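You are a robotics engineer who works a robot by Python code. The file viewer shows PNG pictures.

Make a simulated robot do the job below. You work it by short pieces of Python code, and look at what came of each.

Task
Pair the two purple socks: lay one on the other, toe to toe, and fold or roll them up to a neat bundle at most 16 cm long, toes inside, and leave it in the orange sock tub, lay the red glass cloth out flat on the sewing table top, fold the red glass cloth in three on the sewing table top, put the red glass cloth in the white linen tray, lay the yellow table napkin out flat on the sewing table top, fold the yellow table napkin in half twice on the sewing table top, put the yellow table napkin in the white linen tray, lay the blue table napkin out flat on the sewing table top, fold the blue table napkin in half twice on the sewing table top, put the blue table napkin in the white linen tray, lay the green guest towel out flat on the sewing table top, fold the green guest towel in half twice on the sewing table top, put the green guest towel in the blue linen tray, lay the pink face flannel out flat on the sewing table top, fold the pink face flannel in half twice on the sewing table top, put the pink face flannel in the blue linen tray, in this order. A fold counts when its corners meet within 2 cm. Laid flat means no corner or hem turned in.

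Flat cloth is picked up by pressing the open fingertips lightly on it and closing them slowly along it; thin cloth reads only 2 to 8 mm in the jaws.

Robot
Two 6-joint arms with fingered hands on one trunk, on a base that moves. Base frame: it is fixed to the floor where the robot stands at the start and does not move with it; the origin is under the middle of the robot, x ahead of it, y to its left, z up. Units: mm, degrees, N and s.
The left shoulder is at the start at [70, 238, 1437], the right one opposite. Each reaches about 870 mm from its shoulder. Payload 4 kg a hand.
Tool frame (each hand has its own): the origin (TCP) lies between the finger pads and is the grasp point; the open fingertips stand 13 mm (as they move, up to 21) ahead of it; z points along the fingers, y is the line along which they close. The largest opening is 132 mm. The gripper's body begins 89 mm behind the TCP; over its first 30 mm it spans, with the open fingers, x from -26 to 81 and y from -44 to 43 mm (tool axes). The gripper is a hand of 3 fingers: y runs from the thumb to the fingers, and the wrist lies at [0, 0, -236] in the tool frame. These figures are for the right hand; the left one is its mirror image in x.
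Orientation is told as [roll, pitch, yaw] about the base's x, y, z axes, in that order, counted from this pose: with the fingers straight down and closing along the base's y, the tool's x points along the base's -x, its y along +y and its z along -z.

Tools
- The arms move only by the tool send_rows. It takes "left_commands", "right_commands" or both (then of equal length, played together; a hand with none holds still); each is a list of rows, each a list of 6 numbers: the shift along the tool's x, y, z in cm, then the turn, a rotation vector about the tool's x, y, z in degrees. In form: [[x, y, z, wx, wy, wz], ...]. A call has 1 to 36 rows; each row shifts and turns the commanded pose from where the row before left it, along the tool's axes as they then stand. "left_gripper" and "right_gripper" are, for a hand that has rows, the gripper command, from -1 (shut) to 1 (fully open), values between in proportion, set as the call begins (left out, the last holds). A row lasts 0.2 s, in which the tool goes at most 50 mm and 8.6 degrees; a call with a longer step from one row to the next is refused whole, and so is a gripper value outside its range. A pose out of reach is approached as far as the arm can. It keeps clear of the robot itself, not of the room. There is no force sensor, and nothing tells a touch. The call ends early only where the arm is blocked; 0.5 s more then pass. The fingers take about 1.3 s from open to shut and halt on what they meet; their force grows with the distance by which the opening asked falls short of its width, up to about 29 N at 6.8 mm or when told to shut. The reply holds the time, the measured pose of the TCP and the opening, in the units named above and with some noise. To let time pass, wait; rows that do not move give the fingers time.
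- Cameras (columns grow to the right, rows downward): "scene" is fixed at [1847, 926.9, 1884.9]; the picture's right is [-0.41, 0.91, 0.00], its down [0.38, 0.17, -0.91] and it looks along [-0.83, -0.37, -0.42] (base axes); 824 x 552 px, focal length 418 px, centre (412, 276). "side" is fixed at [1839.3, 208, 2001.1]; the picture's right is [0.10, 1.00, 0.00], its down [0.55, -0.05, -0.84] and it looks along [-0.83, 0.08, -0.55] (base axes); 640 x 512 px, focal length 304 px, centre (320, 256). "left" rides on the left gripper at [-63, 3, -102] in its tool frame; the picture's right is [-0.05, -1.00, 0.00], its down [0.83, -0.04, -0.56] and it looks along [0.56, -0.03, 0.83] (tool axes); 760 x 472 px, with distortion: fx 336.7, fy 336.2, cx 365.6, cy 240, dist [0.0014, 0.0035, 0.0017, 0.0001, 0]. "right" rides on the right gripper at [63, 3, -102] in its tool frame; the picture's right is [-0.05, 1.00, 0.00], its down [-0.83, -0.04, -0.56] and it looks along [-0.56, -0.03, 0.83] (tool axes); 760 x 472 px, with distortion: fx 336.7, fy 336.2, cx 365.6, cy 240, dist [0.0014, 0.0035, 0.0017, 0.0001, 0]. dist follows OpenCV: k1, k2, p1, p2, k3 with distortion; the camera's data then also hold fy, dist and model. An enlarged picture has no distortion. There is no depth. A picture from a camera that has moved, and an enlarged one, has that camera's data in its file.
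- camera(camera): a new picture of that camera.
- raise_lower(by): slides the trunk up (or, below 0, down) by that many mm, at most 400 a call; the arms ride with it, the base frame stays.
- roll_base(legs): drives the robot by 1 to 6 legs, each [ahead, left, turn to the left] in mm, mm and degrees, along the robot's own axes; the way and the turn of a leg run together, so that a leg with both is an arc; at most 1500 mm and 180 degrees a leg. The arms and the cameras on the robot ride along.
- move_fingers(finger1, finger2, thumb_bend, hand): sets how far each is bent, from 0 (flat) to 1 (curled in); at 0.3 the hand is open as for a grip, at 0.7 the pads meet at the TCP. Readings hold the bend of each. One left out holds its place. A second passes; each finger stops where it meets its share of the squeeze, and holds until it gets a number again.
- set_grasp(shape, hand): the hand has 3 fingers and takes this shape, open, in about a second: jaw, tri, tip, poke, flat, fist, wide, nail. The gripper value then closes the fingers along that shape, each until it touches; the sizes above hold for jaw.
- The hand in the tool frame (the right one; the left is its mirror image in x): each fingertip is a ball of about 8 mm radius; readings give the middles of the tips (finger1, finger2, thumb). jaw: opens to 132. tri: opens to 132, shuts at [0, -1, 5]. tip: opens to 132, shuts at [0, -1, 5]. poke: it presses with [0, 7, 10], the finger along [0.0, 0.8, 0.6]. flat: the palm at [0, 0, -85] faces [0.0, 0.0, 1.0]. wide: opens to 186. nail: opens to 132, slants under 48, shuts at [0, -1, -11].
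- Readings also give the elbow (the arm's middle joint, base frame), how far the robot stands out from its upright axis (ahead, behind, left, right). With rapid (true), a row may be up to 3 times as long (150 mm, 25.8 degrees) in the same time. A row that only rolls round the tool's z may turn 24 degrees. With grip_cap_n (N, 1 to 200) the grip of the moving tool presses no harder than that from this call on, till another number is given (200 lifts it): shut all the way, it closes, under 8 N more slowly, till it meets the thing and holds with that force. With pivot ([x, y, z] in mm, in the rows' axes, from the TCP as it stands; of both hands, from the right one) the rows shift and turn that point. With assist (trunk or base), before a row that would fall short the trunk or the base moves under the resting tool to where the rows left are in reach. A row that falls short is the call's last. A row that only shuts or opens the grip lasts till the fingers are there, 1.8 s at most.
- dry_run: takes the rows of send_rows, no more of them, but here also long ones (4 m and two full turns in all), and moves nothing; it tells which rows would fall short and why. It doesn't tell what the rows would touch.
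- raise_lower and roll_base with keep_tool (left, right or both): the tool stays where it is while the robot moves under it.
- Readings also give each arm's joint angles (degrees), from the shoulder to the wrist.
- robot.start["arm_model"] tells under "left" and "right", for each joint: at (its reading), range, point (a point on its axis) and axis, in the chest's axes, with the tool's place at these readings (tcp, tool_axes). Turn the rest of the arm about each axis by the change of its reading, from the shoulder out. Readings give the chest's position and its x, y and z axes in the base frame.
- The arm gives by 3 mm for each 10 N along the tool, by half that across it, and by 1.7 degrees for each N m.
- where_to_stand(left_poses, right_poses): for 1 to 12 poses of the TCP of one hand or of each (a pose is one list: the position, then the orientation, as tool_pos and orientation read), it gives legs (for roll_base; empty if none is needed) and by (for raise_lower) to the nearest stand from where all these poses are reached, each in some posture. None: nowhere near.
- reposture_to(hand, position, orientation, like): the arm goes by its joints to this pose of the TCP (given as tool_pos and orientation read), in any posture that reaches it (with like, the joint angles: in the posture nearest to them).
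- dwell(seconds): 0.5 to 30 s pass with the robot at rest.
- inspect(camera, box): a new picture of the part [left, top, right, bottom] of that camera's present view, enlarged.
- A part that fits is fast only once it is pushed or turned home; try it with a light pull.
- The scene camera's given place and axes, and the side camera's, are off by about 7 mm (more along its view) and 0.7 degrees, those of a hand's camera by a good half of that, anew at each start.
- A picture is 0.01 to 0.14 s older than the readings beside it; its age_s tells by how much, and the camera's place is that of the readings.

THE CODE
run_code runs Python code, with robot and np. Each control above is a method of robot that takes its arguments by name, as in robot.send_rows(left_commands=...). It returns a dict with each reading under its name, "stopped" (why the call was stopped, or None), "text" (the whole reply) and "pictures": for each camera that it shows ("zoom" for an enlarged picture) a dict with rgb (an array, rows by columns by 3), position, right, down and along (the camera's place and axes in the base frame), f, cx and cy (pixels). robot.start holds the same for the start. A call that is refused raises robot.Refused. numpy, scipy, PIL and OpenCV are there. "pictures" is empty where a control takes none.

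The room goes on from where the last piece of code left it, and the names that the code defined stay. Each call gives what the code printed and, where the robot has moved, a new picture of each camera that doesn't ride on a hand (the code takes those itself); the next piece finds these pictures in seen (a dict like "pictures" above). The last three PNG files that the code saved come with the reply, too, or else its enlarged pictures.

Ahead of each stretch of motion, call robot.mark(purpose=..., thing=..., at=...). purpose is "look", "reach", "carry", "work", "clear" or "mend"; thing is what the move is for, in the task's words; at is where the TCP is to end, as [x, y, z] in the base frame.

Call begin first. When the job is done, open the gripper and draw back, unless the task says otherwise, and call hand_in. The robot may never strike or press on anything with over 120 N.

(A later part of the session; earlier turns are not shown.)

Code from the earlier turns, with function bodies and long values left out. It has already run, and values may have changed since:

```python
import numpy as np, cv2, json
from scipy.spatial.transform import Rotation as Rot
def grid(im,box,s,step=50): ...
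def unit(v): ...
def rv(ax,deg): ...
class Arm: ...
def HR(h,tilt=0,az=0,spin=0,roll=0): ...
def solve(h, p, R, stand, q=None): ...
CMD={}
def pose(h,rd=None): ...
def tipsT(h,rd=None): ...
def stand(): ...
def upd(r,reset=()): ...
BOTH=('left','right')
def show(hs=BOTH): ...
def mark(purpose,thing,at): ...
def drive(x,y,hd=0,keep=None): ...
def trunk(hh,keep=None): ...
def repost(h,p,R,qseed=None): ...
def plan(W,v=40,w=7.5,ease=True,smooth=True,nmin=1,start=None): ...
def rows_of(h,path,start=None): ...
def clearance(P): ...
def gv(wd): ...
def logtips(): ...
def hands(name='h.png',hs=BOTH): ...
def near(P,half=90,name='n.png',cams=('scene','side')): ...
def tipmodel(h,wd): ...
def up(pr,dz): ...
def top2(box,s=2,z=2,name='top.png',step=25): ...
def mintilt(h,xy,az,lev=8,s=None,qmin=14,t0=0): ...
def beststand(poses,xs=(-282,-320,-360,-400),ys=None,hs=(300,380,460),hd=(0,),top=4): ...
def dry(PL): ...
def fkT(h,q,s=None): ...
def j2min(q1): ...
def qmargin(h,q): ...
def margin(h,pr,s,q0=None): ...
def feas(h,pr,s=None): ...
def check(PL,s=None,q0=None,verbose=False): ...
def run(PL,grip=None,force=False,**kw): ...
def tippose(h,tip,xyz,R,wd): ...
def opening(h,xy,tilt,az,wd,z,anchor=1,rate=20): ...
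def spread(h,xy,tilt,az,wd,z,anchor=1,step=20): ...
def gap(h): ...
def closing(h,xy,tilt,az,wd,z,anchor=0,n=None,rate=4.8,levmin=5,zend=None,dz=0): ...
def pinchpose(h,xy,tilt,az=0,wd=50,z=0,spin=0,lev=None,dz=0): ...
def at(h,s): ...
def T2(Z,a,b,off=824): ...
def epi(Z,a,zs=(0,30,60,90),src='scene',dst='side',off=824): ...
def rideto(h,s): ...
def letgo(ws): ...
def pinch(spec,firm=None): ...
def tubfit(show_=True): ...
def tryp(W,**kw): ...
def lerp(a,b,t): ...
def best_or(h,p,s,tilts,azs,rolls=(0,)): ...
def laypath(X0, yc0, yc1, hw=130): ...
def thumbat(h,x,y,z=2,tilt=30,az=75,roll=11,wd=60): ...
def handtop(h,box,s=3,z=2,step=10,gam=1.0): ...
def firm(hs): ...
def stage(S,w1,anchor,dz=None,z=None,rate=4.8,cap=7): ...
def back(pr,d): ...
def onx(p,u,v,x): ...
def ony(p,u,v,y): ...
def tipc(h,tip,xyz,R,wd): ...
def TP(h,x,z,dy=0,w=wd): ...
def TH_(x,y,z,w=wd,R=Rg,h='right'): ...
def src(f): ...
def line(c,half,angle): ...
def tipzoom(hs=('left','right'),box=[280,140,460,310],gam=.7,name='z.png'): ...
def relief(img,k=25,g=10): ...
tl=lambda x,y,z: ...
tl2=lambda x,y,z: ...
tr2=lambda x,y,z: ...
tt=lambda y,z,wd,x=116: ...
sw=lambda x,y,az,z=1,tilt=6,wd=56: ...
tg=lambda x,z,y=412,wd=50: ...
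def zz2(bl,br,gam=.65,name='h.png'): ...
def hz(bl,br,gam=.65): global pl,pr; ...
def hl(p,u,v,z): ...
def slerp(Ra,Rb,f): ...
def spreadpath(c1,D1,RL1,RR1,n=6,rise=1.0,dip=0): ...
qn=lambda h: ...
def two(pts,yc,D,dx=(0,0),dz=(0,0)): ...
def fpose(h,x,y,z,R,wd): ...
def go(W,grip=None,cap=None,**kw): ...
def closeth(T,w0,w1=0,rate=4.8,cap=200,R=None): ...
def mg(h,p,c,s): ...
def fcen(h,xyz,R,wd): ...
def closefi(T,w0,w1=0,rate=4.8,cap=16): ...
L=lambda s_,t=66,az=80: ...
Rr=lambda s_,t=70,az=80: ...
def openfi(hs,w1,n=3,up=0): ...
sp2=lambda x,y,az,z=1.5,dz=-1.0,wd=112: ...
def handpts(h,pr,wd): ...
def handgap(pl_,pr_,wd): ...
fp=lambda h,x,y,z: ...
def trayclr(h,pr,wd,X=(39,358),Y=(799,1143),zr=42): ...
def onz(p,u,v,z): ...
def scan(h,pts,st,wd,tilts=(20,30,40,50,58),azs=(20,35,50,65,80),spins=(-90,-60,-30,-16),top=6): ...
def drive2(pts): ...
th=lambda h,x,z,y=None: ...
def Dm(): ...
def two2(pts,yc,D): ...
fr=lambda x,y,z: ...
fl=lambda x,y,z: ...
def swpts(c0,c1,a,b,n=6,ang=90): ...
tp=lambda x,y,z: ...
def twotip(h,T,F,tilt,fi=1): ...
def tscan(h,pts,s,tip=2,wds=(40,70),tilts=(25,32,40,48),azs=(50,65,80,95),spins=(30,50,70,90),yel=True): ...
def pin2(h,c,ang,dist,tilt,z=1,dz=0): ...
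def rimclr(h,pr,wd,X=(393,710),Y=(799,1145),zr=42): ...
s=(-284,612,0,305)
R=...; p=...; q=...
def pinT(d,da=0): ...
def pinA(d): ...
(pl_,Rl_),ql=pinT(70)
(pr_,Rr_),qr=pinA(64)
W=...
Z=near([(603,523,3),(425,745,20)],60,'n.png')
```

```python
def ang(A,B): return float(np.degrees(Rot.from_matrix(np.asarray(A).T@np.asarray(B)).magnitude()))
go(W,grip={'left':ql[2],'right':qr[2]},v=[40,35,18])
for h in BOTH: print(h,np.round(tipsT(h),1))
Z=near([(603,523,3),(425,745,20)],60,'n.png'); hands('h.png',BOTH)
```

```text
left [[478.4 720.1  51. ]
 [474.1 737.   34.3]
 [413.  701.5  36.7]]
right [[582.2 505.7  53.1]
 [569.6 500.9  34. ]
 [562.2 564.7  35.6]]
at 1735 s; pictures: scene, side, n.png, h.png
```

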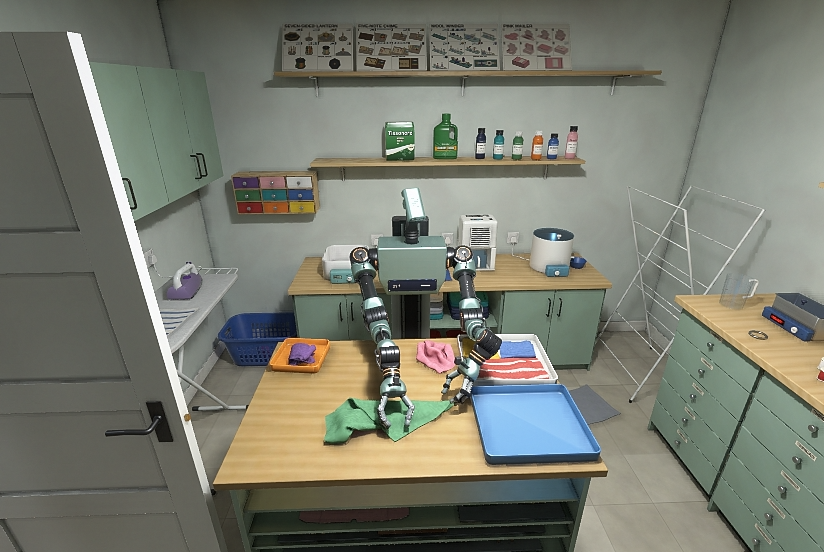

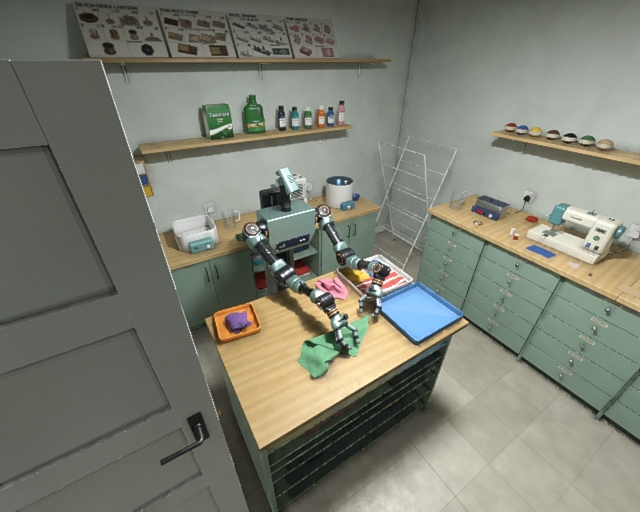

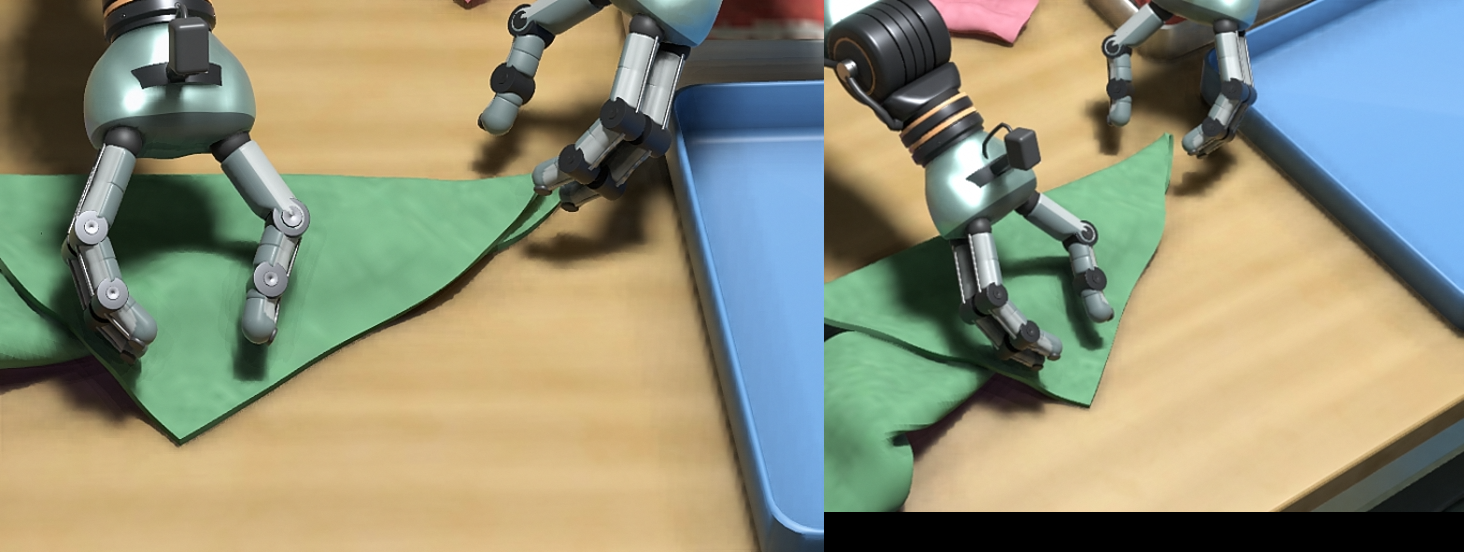

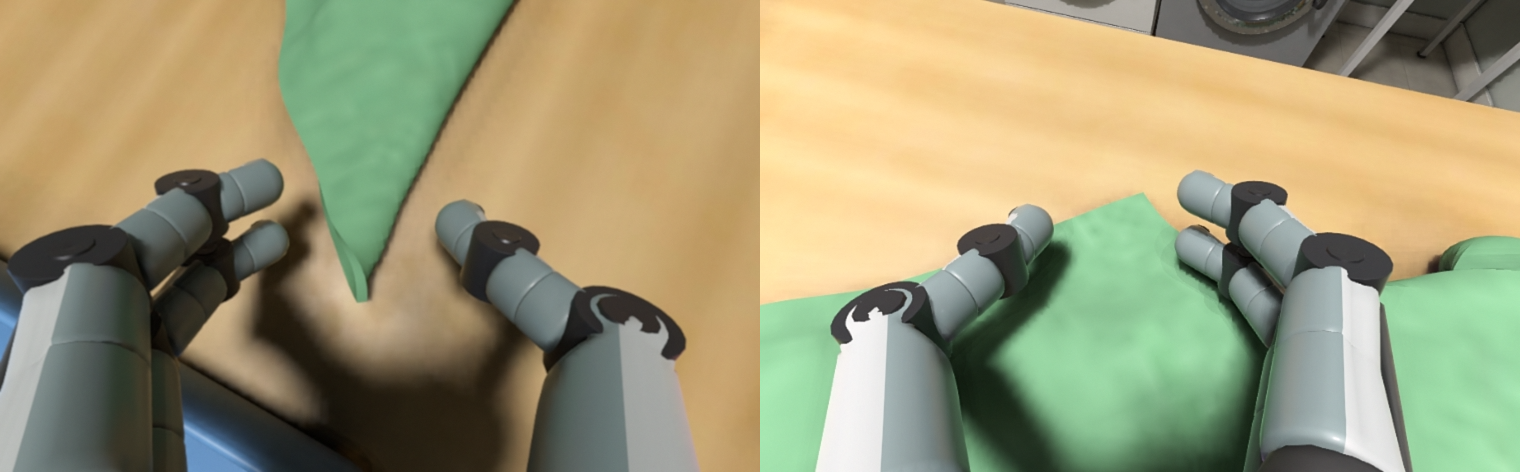

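```python
def pinA(d): return pin2('right',(563,532),83,d,58,z=5,dz=-2.5)
go({'left':[pinT(70)[0]],'right':[pinA(64)[0]]},v=12)
for h in BOTH: print(h,np.round(tipsT(h),1))
n=13
PL={'left':[],'right':[]}
for i in range(n):
    d=max(70-4.8*(i+1),28); PL['left'].append(pinT(d,8*(70-d)/42)[0])
    d=max(64-4.8*(i+1),30); PL['right'].append(pinA(d)[0])
run(PL,grip={'left':0,'right':0},grip_cap_n=16)
for h in BOTH: print(h,gap(h),np.round(tipsT(h),1))
Z=near([(603,523,3),(425,745,20)],60,'n.png'); hands('h.png',BOTH)
```

```text
left [[479.2 721.1  27.9]
 [474.4 737.7  11.6]
 [413.7 702.7  13.3]]
right [[578.8 505.7  32. ]
 [566.3 501.   12.7]
 [559.  564.8  14.4]]
left [ 6.6 14.8] [[449.4 707.   23.4]
 [455.  727.1   8.9]
 [441.7 714.2  15. ]]
right [ 4.6 14.2] [[573.2 537.1  28.2]
 [565.9 518.8  10.7]
 [565.3 536.   16.5]]
at 1740 s; pictures: scene, side, n.png, h.png
```

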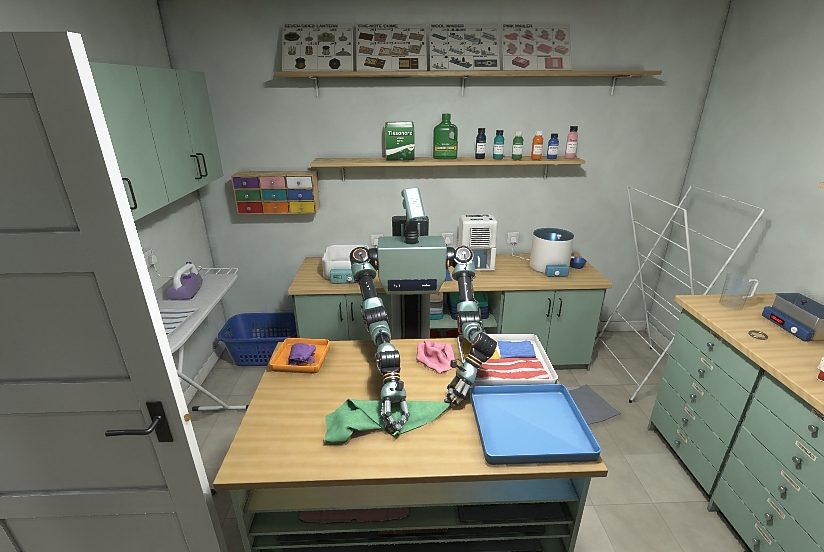

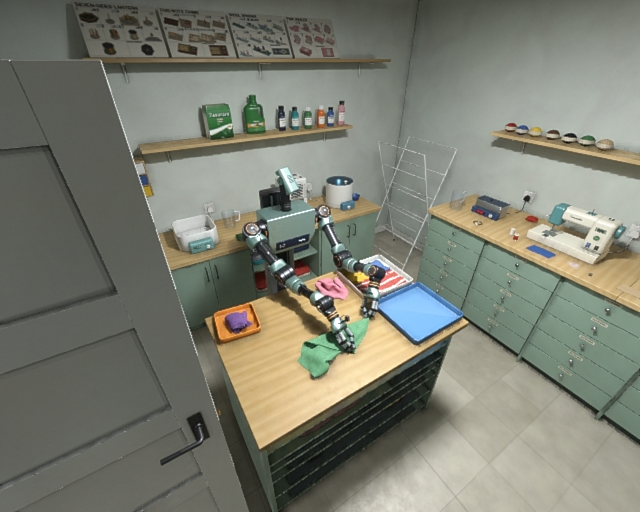

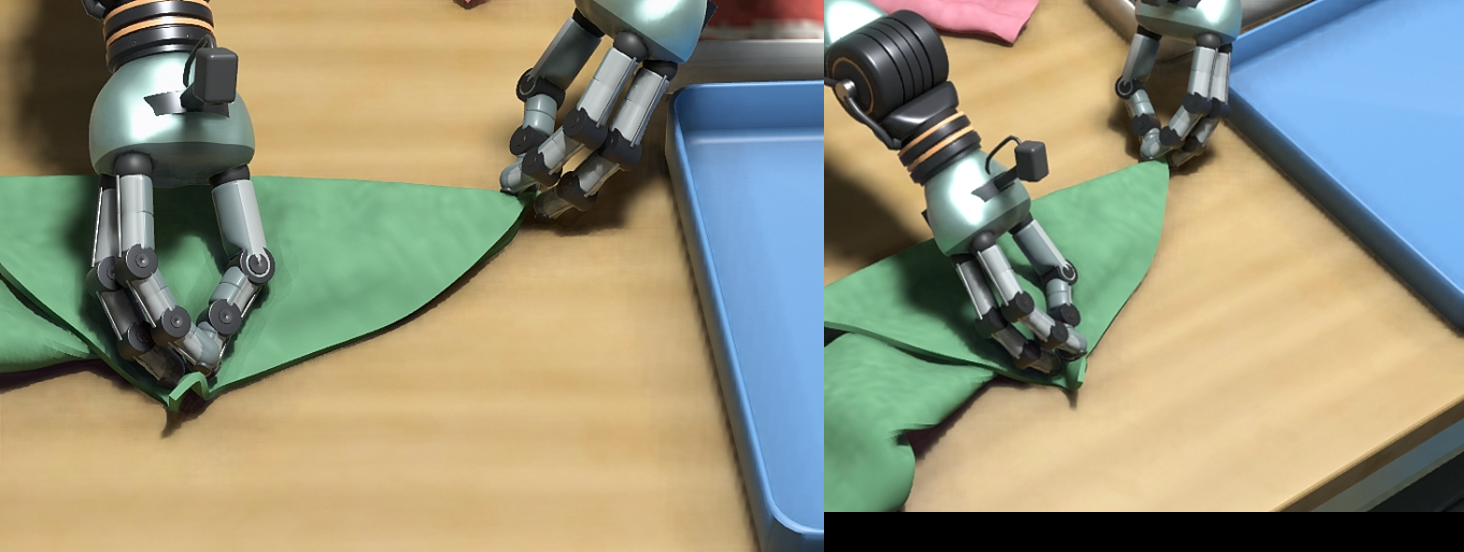

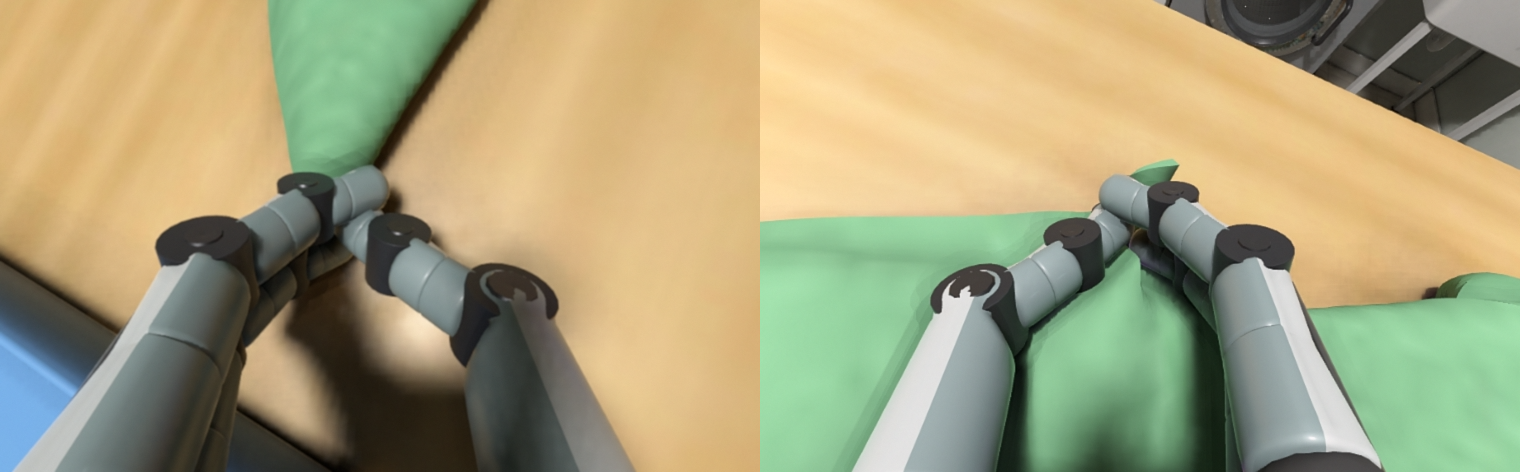

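```python
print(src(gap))
mark('work','green guest towel',[480,470,120])
pl0,Rl0=CMD['left'];pr0,Rr0=CMD['right']
W={'left':[(pl0+[0,-2,25],Rl0),(pl0+[-18,-22,85],HR('left',50,50,20))],'right':[(pr0+[-4,0,25],Rr0),(pr0+[-48,-30,85],HR('right',58,10,20))]}
go(W,v=[14,25])
for h in BOTH: print(h,gap(h),np.round(pose(h)[0],1))
Z=near([(560,480,3),(425,720,100)],90,'n.png'); hands('h.png',BOTH)
```

```text
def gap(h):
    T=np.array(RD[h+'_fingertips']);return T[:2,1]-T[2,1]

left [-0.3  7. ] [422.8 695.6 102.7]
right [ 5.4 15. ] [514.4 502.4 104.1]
at 1743 s; pictures: scene, side, n.png, h.png
```

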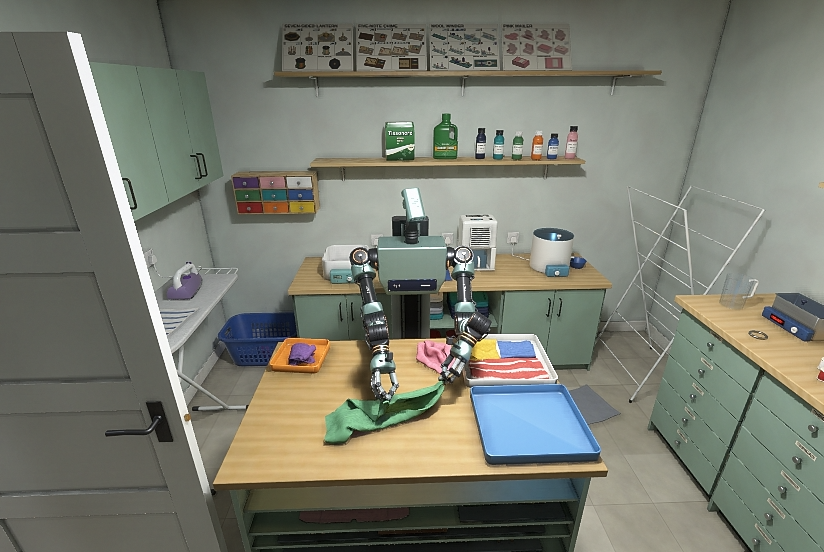

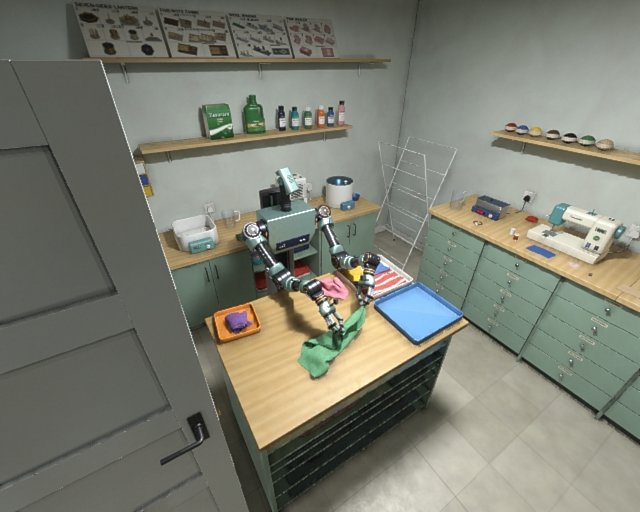

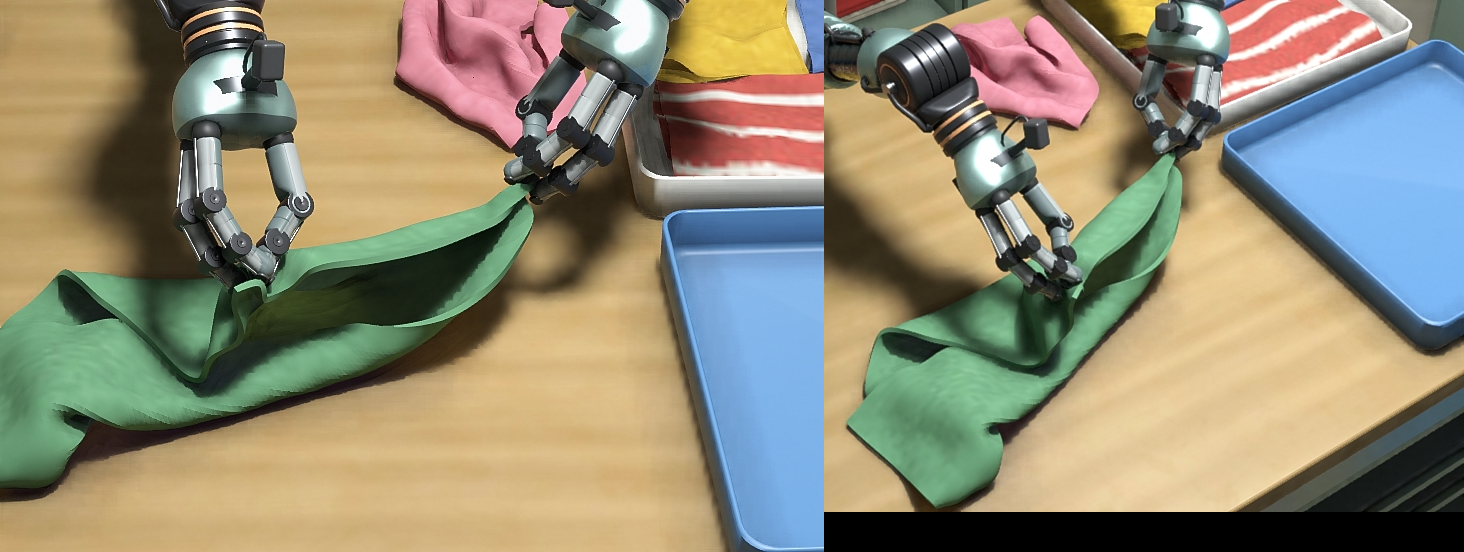

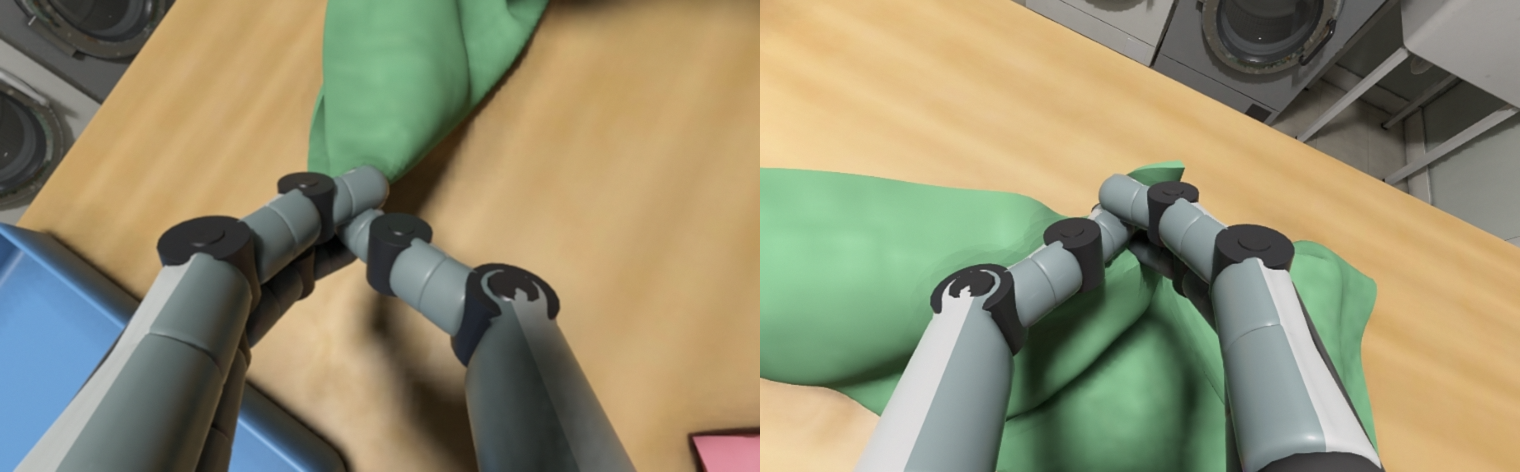

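```python
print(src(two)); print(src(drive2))
for tz in (305,400,480):
    s=(-285,450,0,tz)
    print('tz',tz)
    for (x,z) in ((400,250),(300,400),(200,520),(60,480),(0,300),(100,150),(300,60),(450,30),(500,25),(540,22)):
        print((x,z),'L',[mg('left',(x,570,z),c,s) for c in ((50,50,20),(60,60,20),(65,75,10),(60,90,10),(55,35,20))],'R',[mg('right',(x,330,z),c,s) for c in ((58,10,20),(70,20,20),(80,30,20),(58,-10,20))])
```

```text
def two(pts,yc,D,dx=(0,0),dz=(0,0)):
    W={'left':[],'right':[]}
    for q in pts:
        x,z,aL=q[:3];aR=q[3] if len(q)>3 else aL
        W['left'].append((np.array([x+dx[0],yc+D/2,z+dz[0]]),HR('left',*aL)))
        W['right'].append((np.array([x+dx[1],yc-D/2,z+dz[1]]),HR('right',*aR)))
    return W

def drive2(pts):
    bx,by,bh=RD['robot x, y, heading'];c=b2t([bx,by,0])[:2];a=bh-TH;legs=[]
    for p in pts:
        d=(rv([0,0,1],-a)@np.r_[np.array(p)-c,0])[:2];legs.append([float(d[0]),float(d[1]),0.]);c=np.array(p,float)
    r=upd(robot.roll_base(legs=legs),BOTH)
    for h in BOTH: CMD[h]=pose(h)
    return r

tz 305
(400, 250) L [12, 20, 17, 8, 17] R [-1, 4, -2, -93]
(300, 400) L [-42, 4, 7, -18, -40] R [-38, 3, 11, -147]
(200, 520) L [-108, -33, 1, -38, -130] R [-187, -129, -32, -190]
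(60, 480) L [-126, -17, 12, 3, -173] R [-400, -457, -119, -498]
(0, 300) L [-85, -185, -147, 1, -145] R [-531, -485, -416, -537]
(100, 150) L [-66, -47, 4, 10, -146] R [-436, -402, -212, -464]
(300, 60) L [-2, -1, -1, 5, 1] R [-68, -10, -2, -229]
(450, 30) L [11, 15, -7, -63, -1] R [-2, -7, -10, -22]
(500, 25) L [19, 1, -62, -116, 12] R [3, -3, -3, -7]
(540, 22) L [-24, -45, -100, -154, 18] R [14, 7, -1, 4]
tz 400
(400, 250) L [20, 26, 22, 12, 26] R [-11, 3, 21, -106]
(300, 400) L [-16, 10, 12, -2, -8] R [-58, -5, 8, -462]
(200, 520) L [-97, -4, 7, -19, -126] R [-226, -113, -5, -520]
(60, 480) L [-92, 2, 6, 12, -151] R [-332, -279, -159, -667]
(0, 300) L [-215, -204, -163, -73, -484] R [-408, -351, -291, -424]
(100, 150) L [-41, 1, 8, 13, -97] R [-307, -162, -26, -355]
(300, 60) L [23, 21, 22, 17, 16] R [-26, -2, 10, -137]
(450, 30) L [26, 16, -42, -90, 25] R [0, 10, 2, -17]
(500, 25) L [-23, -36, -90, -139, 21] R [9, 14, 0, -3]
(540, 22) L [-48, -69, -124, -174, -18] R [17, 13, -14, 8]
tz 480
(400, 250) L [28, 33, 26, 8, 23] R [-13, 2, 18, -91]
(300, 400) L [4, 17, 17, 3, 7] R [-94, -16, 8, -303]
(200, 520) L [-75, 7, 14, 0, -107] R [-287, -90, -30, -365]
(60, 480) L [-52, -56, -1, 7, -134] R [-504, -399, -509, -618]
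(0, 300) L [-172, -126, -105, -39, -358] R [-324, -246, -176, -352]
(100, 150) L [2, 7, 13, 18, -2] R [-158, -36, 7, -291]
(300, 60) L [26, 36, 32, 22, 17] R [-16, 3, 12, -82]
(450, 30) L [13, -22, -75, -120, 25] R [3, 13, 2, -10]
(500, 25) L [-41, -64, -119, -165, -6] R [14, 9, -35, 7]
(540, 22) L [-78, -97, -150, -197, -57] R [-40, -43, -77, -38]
at 1743 s; pictures: none, as the robot has not moved
```

```python
for bx,tz in ((-285,400),(-380,400),(-380,450)):
    s=(bx,470,0,tz)
    print('stand',s)
    for (x,z) in ((400,250),(300,400),(200,520),(60,520),(0,480),(0,400),(100,280),(200,180),(300,90)):
        print((x,z),'L',[mg('left',(x,560,z),c,s) for c in ((65,60,10),(70,75,10),(80,70,10))],'R',[mg('right',(x,320,z),c,s) for c in ((75,35,20),(75,50,20),(85,45,20),(75,65,10),(85,60,10))])
```

```text
stand (-285, 470, 0, 400)
(400, 250) L [31, 26, 36] R [25, 31, 27, 35, 34]
(300, 400) L [15, 17, 25] R [11, 17, 13, 25, 21]
(200, 520) L [3, 12, 16] R [5, 10, 5, 17, 12]
(60, 520) L [3, 6, 1] R [-62, -44, -96, -26, -72]
(0, 480) L [-50, -28, -131] R [-181, -167, -179, -127, -162]
(0, 400) L [-201, -136, -174] R [-228, -191, -177, -180, -171]
(100, 280) L [-61, 2, 1] R [-184, -59, -165, -67, -77]
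(200, 180) L [10, 18, 17] R [4, 9, 9, 16, 16]
(300, 90) L [21, 22, 17] R [20, 19, 12, 21, 14]
stand (-380, 470, 0, 400)
(400, 250) L [21, -32, -3] R [40, 30, 33, 8, 17]
(300, 400) L [21, 20, 30] R [23, 30, 26, 28, 35]
(200, 520) L [8, 12, 24] R [15, 21, 16, 21, 24]
(60, 520) L [2, 14, 11] R [1, 6, 1, 12, 7]
(0, 480) L [3, 7, 2] R [-99, -45, -81, -27, -60]
(0, 400) L [-27, 3, -9] R [-135, -78, -87, -80, -66]
(100, 280) L [7, 14, 12] R [-28, 4, 3, 11, 10]
(200, 180) L [22, 28, 30] R [14, 20, 20, 28, 27]
(300, 90) L [32, 23, 22] R [22, 24, 15, 29, 15]
stand (-380, 470, 0, 450)
(400, 250) L [19, -38, -23] R [38, 27, 30, -16, 10]
(300, 400) L [24, 21, 32] R [23, 30, 26, 30, 36]
(200, 520) L [10, 14, 26] R [12, 18, 14, 25, 22]
(60, 520) L [7, 13, 8] R [-29, 3, -13, 9, 5]
(0, 480) L [-8, 4, 0] R [-127, -71, -84, -79, -71]
(0, 400) L [-56, 2, -15] R [-107, -72, -154, -70, -56]
(100, 280) L [8, 15, 14] R [0, 6, 5, 13, 12]
(200, 180) L [25, 31, 33] R [17, 23, 23, 31, 31]
(300, 90) L [32, 14, 14] R [29, 29, 15, 22, 15]
at 1743 s; pictures: none, as the robot has not moved
```

```python
mark('work','green guest towel',[200,325,520])
upd(robot.raise_lower(by=115),BOTH)
drive(-345,455,0)
for h in BOTH: CMD[h]=pose(h)
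print(np.round(stand(),1),{h:np.round(CMD[h][0]) for h in BOTH},{h:gap(h) for h in BOTH})
W=two([(340,340,(58,58,15),(70,35,18)),(250,450,(66,68,10),(75,52,14)),(190,520,(70,72,10),(75,60,10))],440,228,dx=(0,0))
W['right'][0]=(W['right'][0][0]+[35,6,0],W['right'][0][1])
go(W,v=30)
print({h:gap(h) for h in BOTH},Dm())
Z=near([(190,300,0),(300,580,540)],80,'n.png')
```

```text
[-341.2  461.7   -0.3  417.7] {'left': array([363., 547., 217.]), 'right': array([453., 353., 217.])} {'left': array([-0.3,  7. ]), 'right': array([ 5.4, 15. ])}
{'left': array([-0.3,  7. ]), 'right': array([ 3.5, 13.4])} 225.53096328649474
at 1751 s; pictures: scene, side, n.png
```

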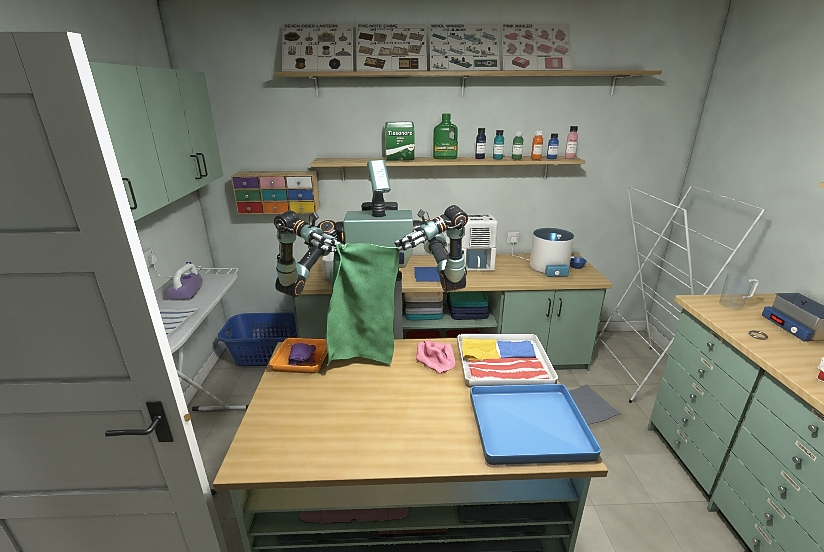

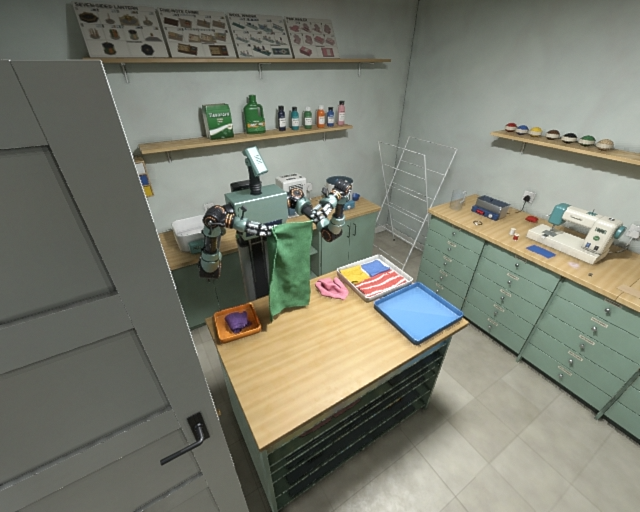

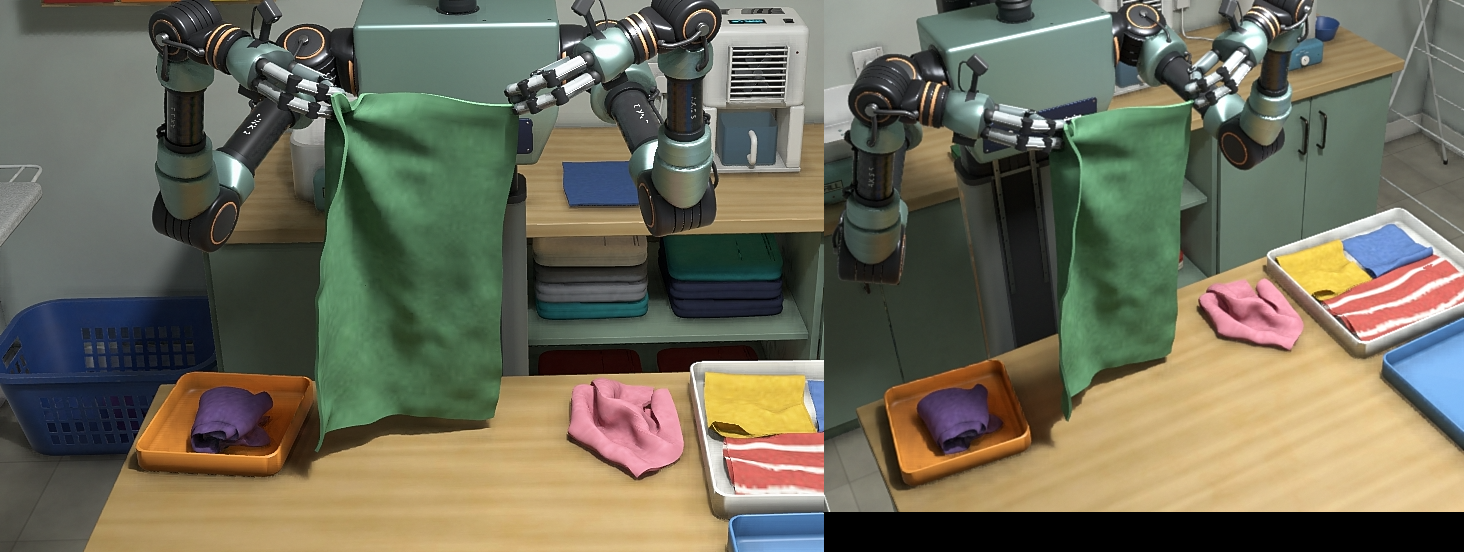

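```python
print('RB',T2(Z,(319,449),(1068,418)))
print('LB',T2(Z,(494,418),(1167,356)))
Z=near([(190,300,400),(220,580,540)],50,'n.png'); hands('h.png',BOTH)
```

```text
RB (array([251.2, 277.2,  52.2]), [2.6, 2.6])
LB (array([170.7, 503.4,  27.8]), [12.6, 12.6])
at 1754 s; pictures: n.png, h.png
```

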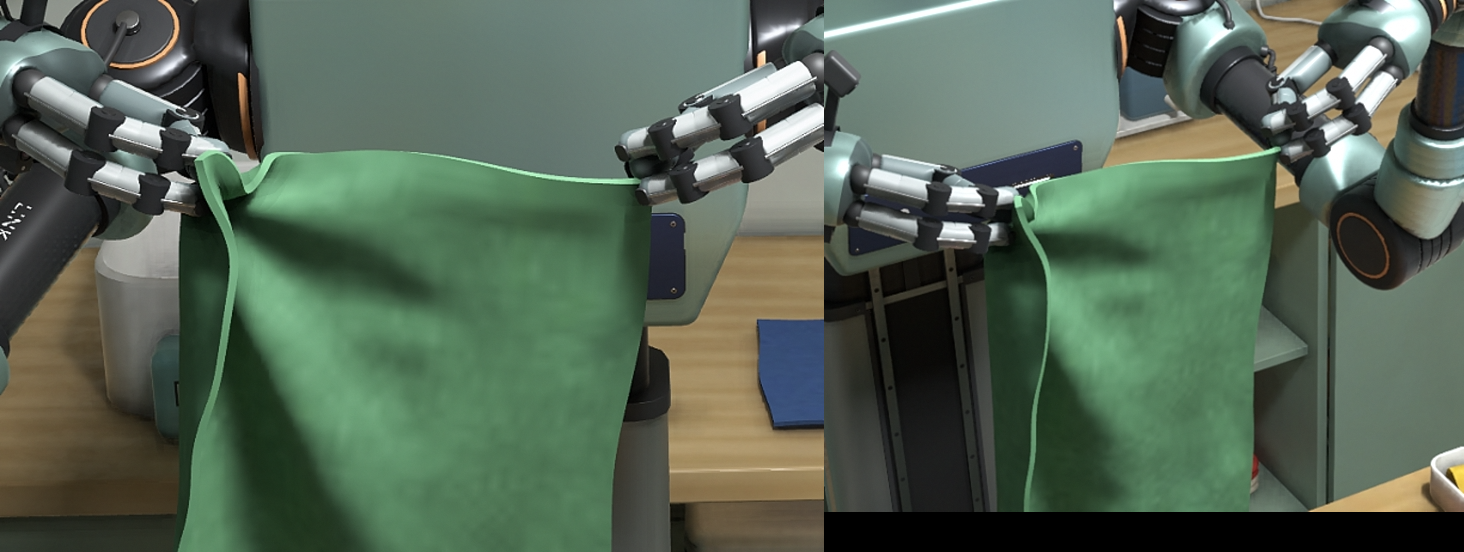

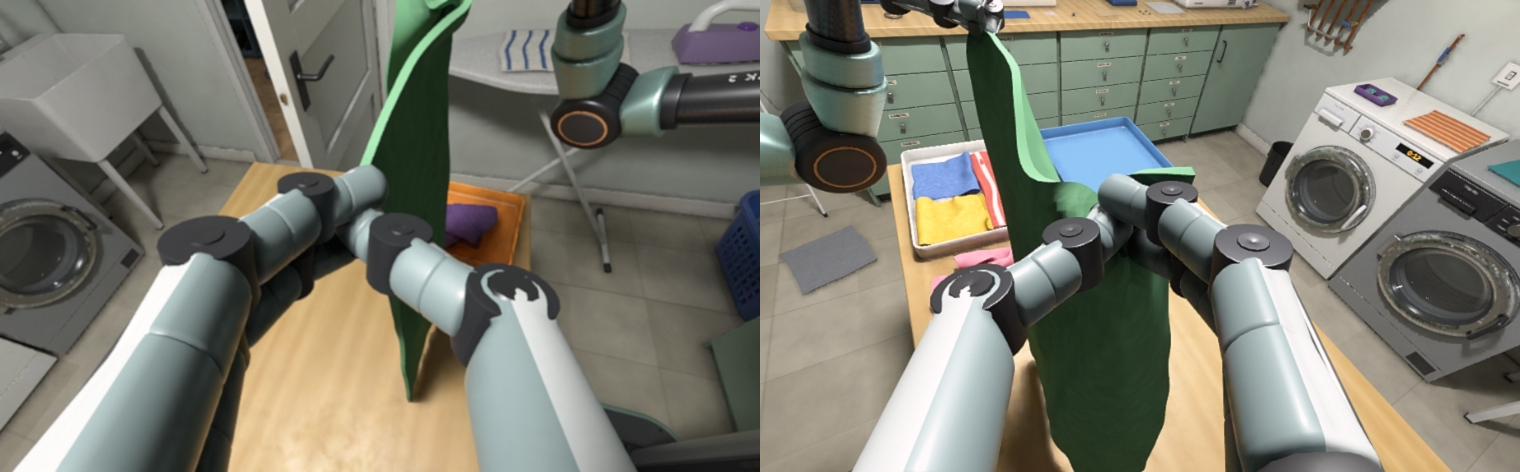

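```python
pts=[(350,535,(74,62,10),(78,52,10)),(520,520,(78,50,10),(80,42,10)),(505,465,(76,50,12),(78,42,12)),(400,365,(72,58,16),(74,48,16)),(250,220,(66,66,22),(68,56,22)),(110,95,(62,72,30),(62,64,30)),(24,32,(60,76,36),(60,70,36))]
for s in ((-341,462,-.3,418),(-310,470,0,418),(-290,470,0,418)):
    print(s,[(mg('left',(x,585,z),a,s),mg('right',(x,357,z),b,s)) for x,z,a,b in pts])
for c in ((60,76,36),(60,70,36),(60,70,20),(62,70,10)):
    print(c,[np.round(handpts(h,(np.array([24,0,32.]),HR(h,*c)),wd)[:,2].reshape(3,7).min(1)-9) for h in ('right',) for wd in (0,30)])
```

```text
(-341, 462, -0.3, 418) [(24, 31), (-16, 0), (-8, 18), (35, 38), (27, 21), (18, 14), (15, 13)]
(-310, 470, 0, 418) [(22, 28), (7, 22), (20, 29), (33, 33), (22, 17), (14, 11), (12, 11)]
(-290, 470, 0, 418) [(21, 27), (19, 28), (27, 34), (32, 29), (19, 15), (12, 9), (11, 9)]
(60, 76, 36) [array([33., 16., 16.]), array([41., 24.,  9.])]
(60, 70, 36) [array([33., 16., 16.]), array([41., 24.,  9.])]
(60, 70, 20) [array([33., 13., 18.]), array([37., 17., 14.])]
(62, 70, 10) [array([32., 11., 20.]), array([35., 14., 17.])]
at 1754 s; pictures: none, as the robot has not moved
```

```python
mark('work','green guest towel',[24,357,32])
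drive(-298,470,0)
for h in BOTH: CMD[h]=pose(h)
go(two(pts[:2],470,229),v=26)
upd(robot.dwell(seconds=1),BOTH)
print({h:gap(h) for h in BOTH},Dm(),np.round(stand()))
Z=near([(500,330,0),(540,600,540)],70,'n.png')
```

```text
{'left': array([-1.1,  6.3]), 'right': array([ 3.8, 14.9])} 227.77993204945648 [-292.  473.    1.  418.]
at 1762 s; pictures: scene, side, n.png
```

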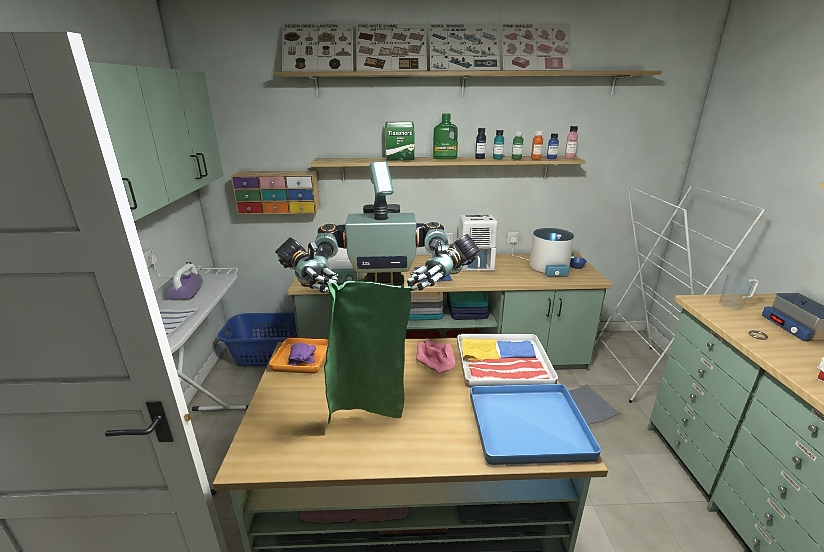

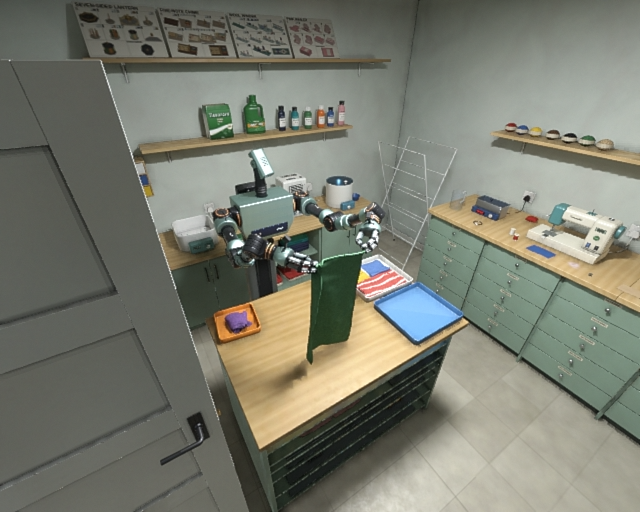

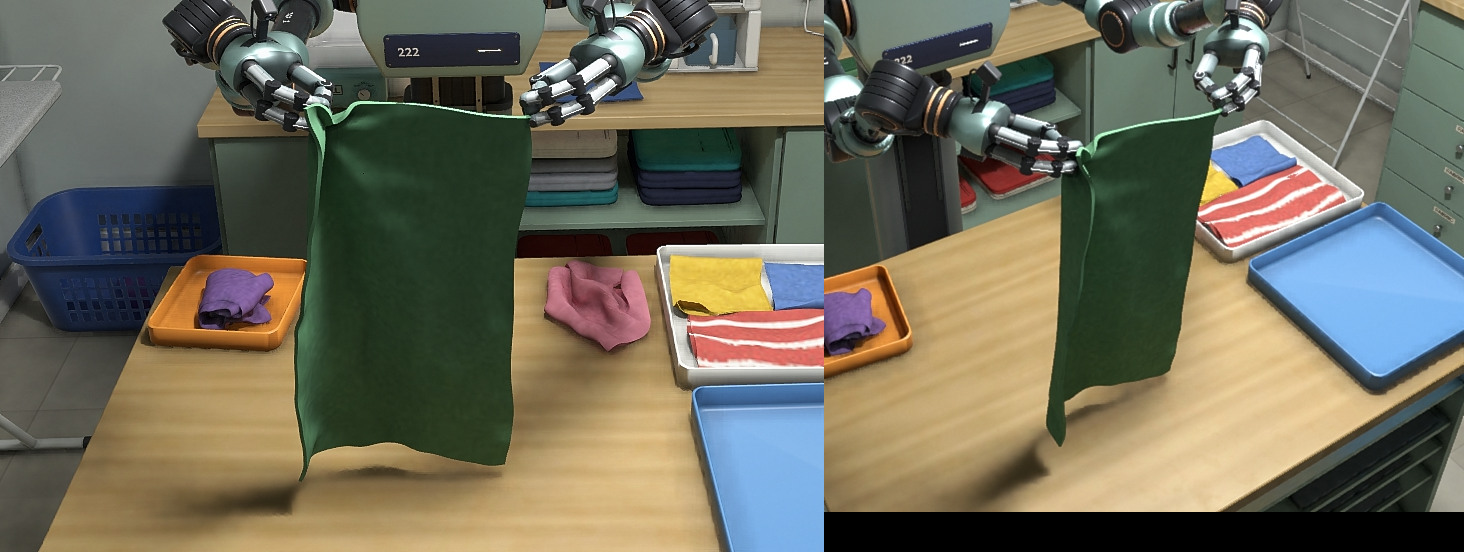

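```python
print('RB',T2(Z,(302,479),(1060,445)))
print('LB',T2(Z,(505,464),(1168,372)))
lay=[(505,470,(76,50,12),(78,42,12)),(445,415,(74,54,14),(76,45,14)),(385,362,(72,58,16),(74,48,16)),(240,222,(66,66,22),(68,56,22)),(112,105,(62,72,30),(62,64,30)),(52,58,(60,75,34),(60,68,34))]
W=two(lay,474,230)
go(W,v=26)
print({h:gap(h) for h in BOTH},Dm())
top2((-60,620,220,680),1.4,4,'top.png',50)
Z=near([(20,330,0),(100,600,60)],80,'n.png')
```

```text
RB (array([569.2, 305.7,  65.3]), [0.6, 0.6])
LB (array([505. , 544.9,  16.1]), [3.7, 3.7])
{'left': array([-2. ,  5.4]), 'right': array([ 3.8, 13. ])} 230.2816465748441
at 1771 s; pictures: scene, side, top.png, n.png
```

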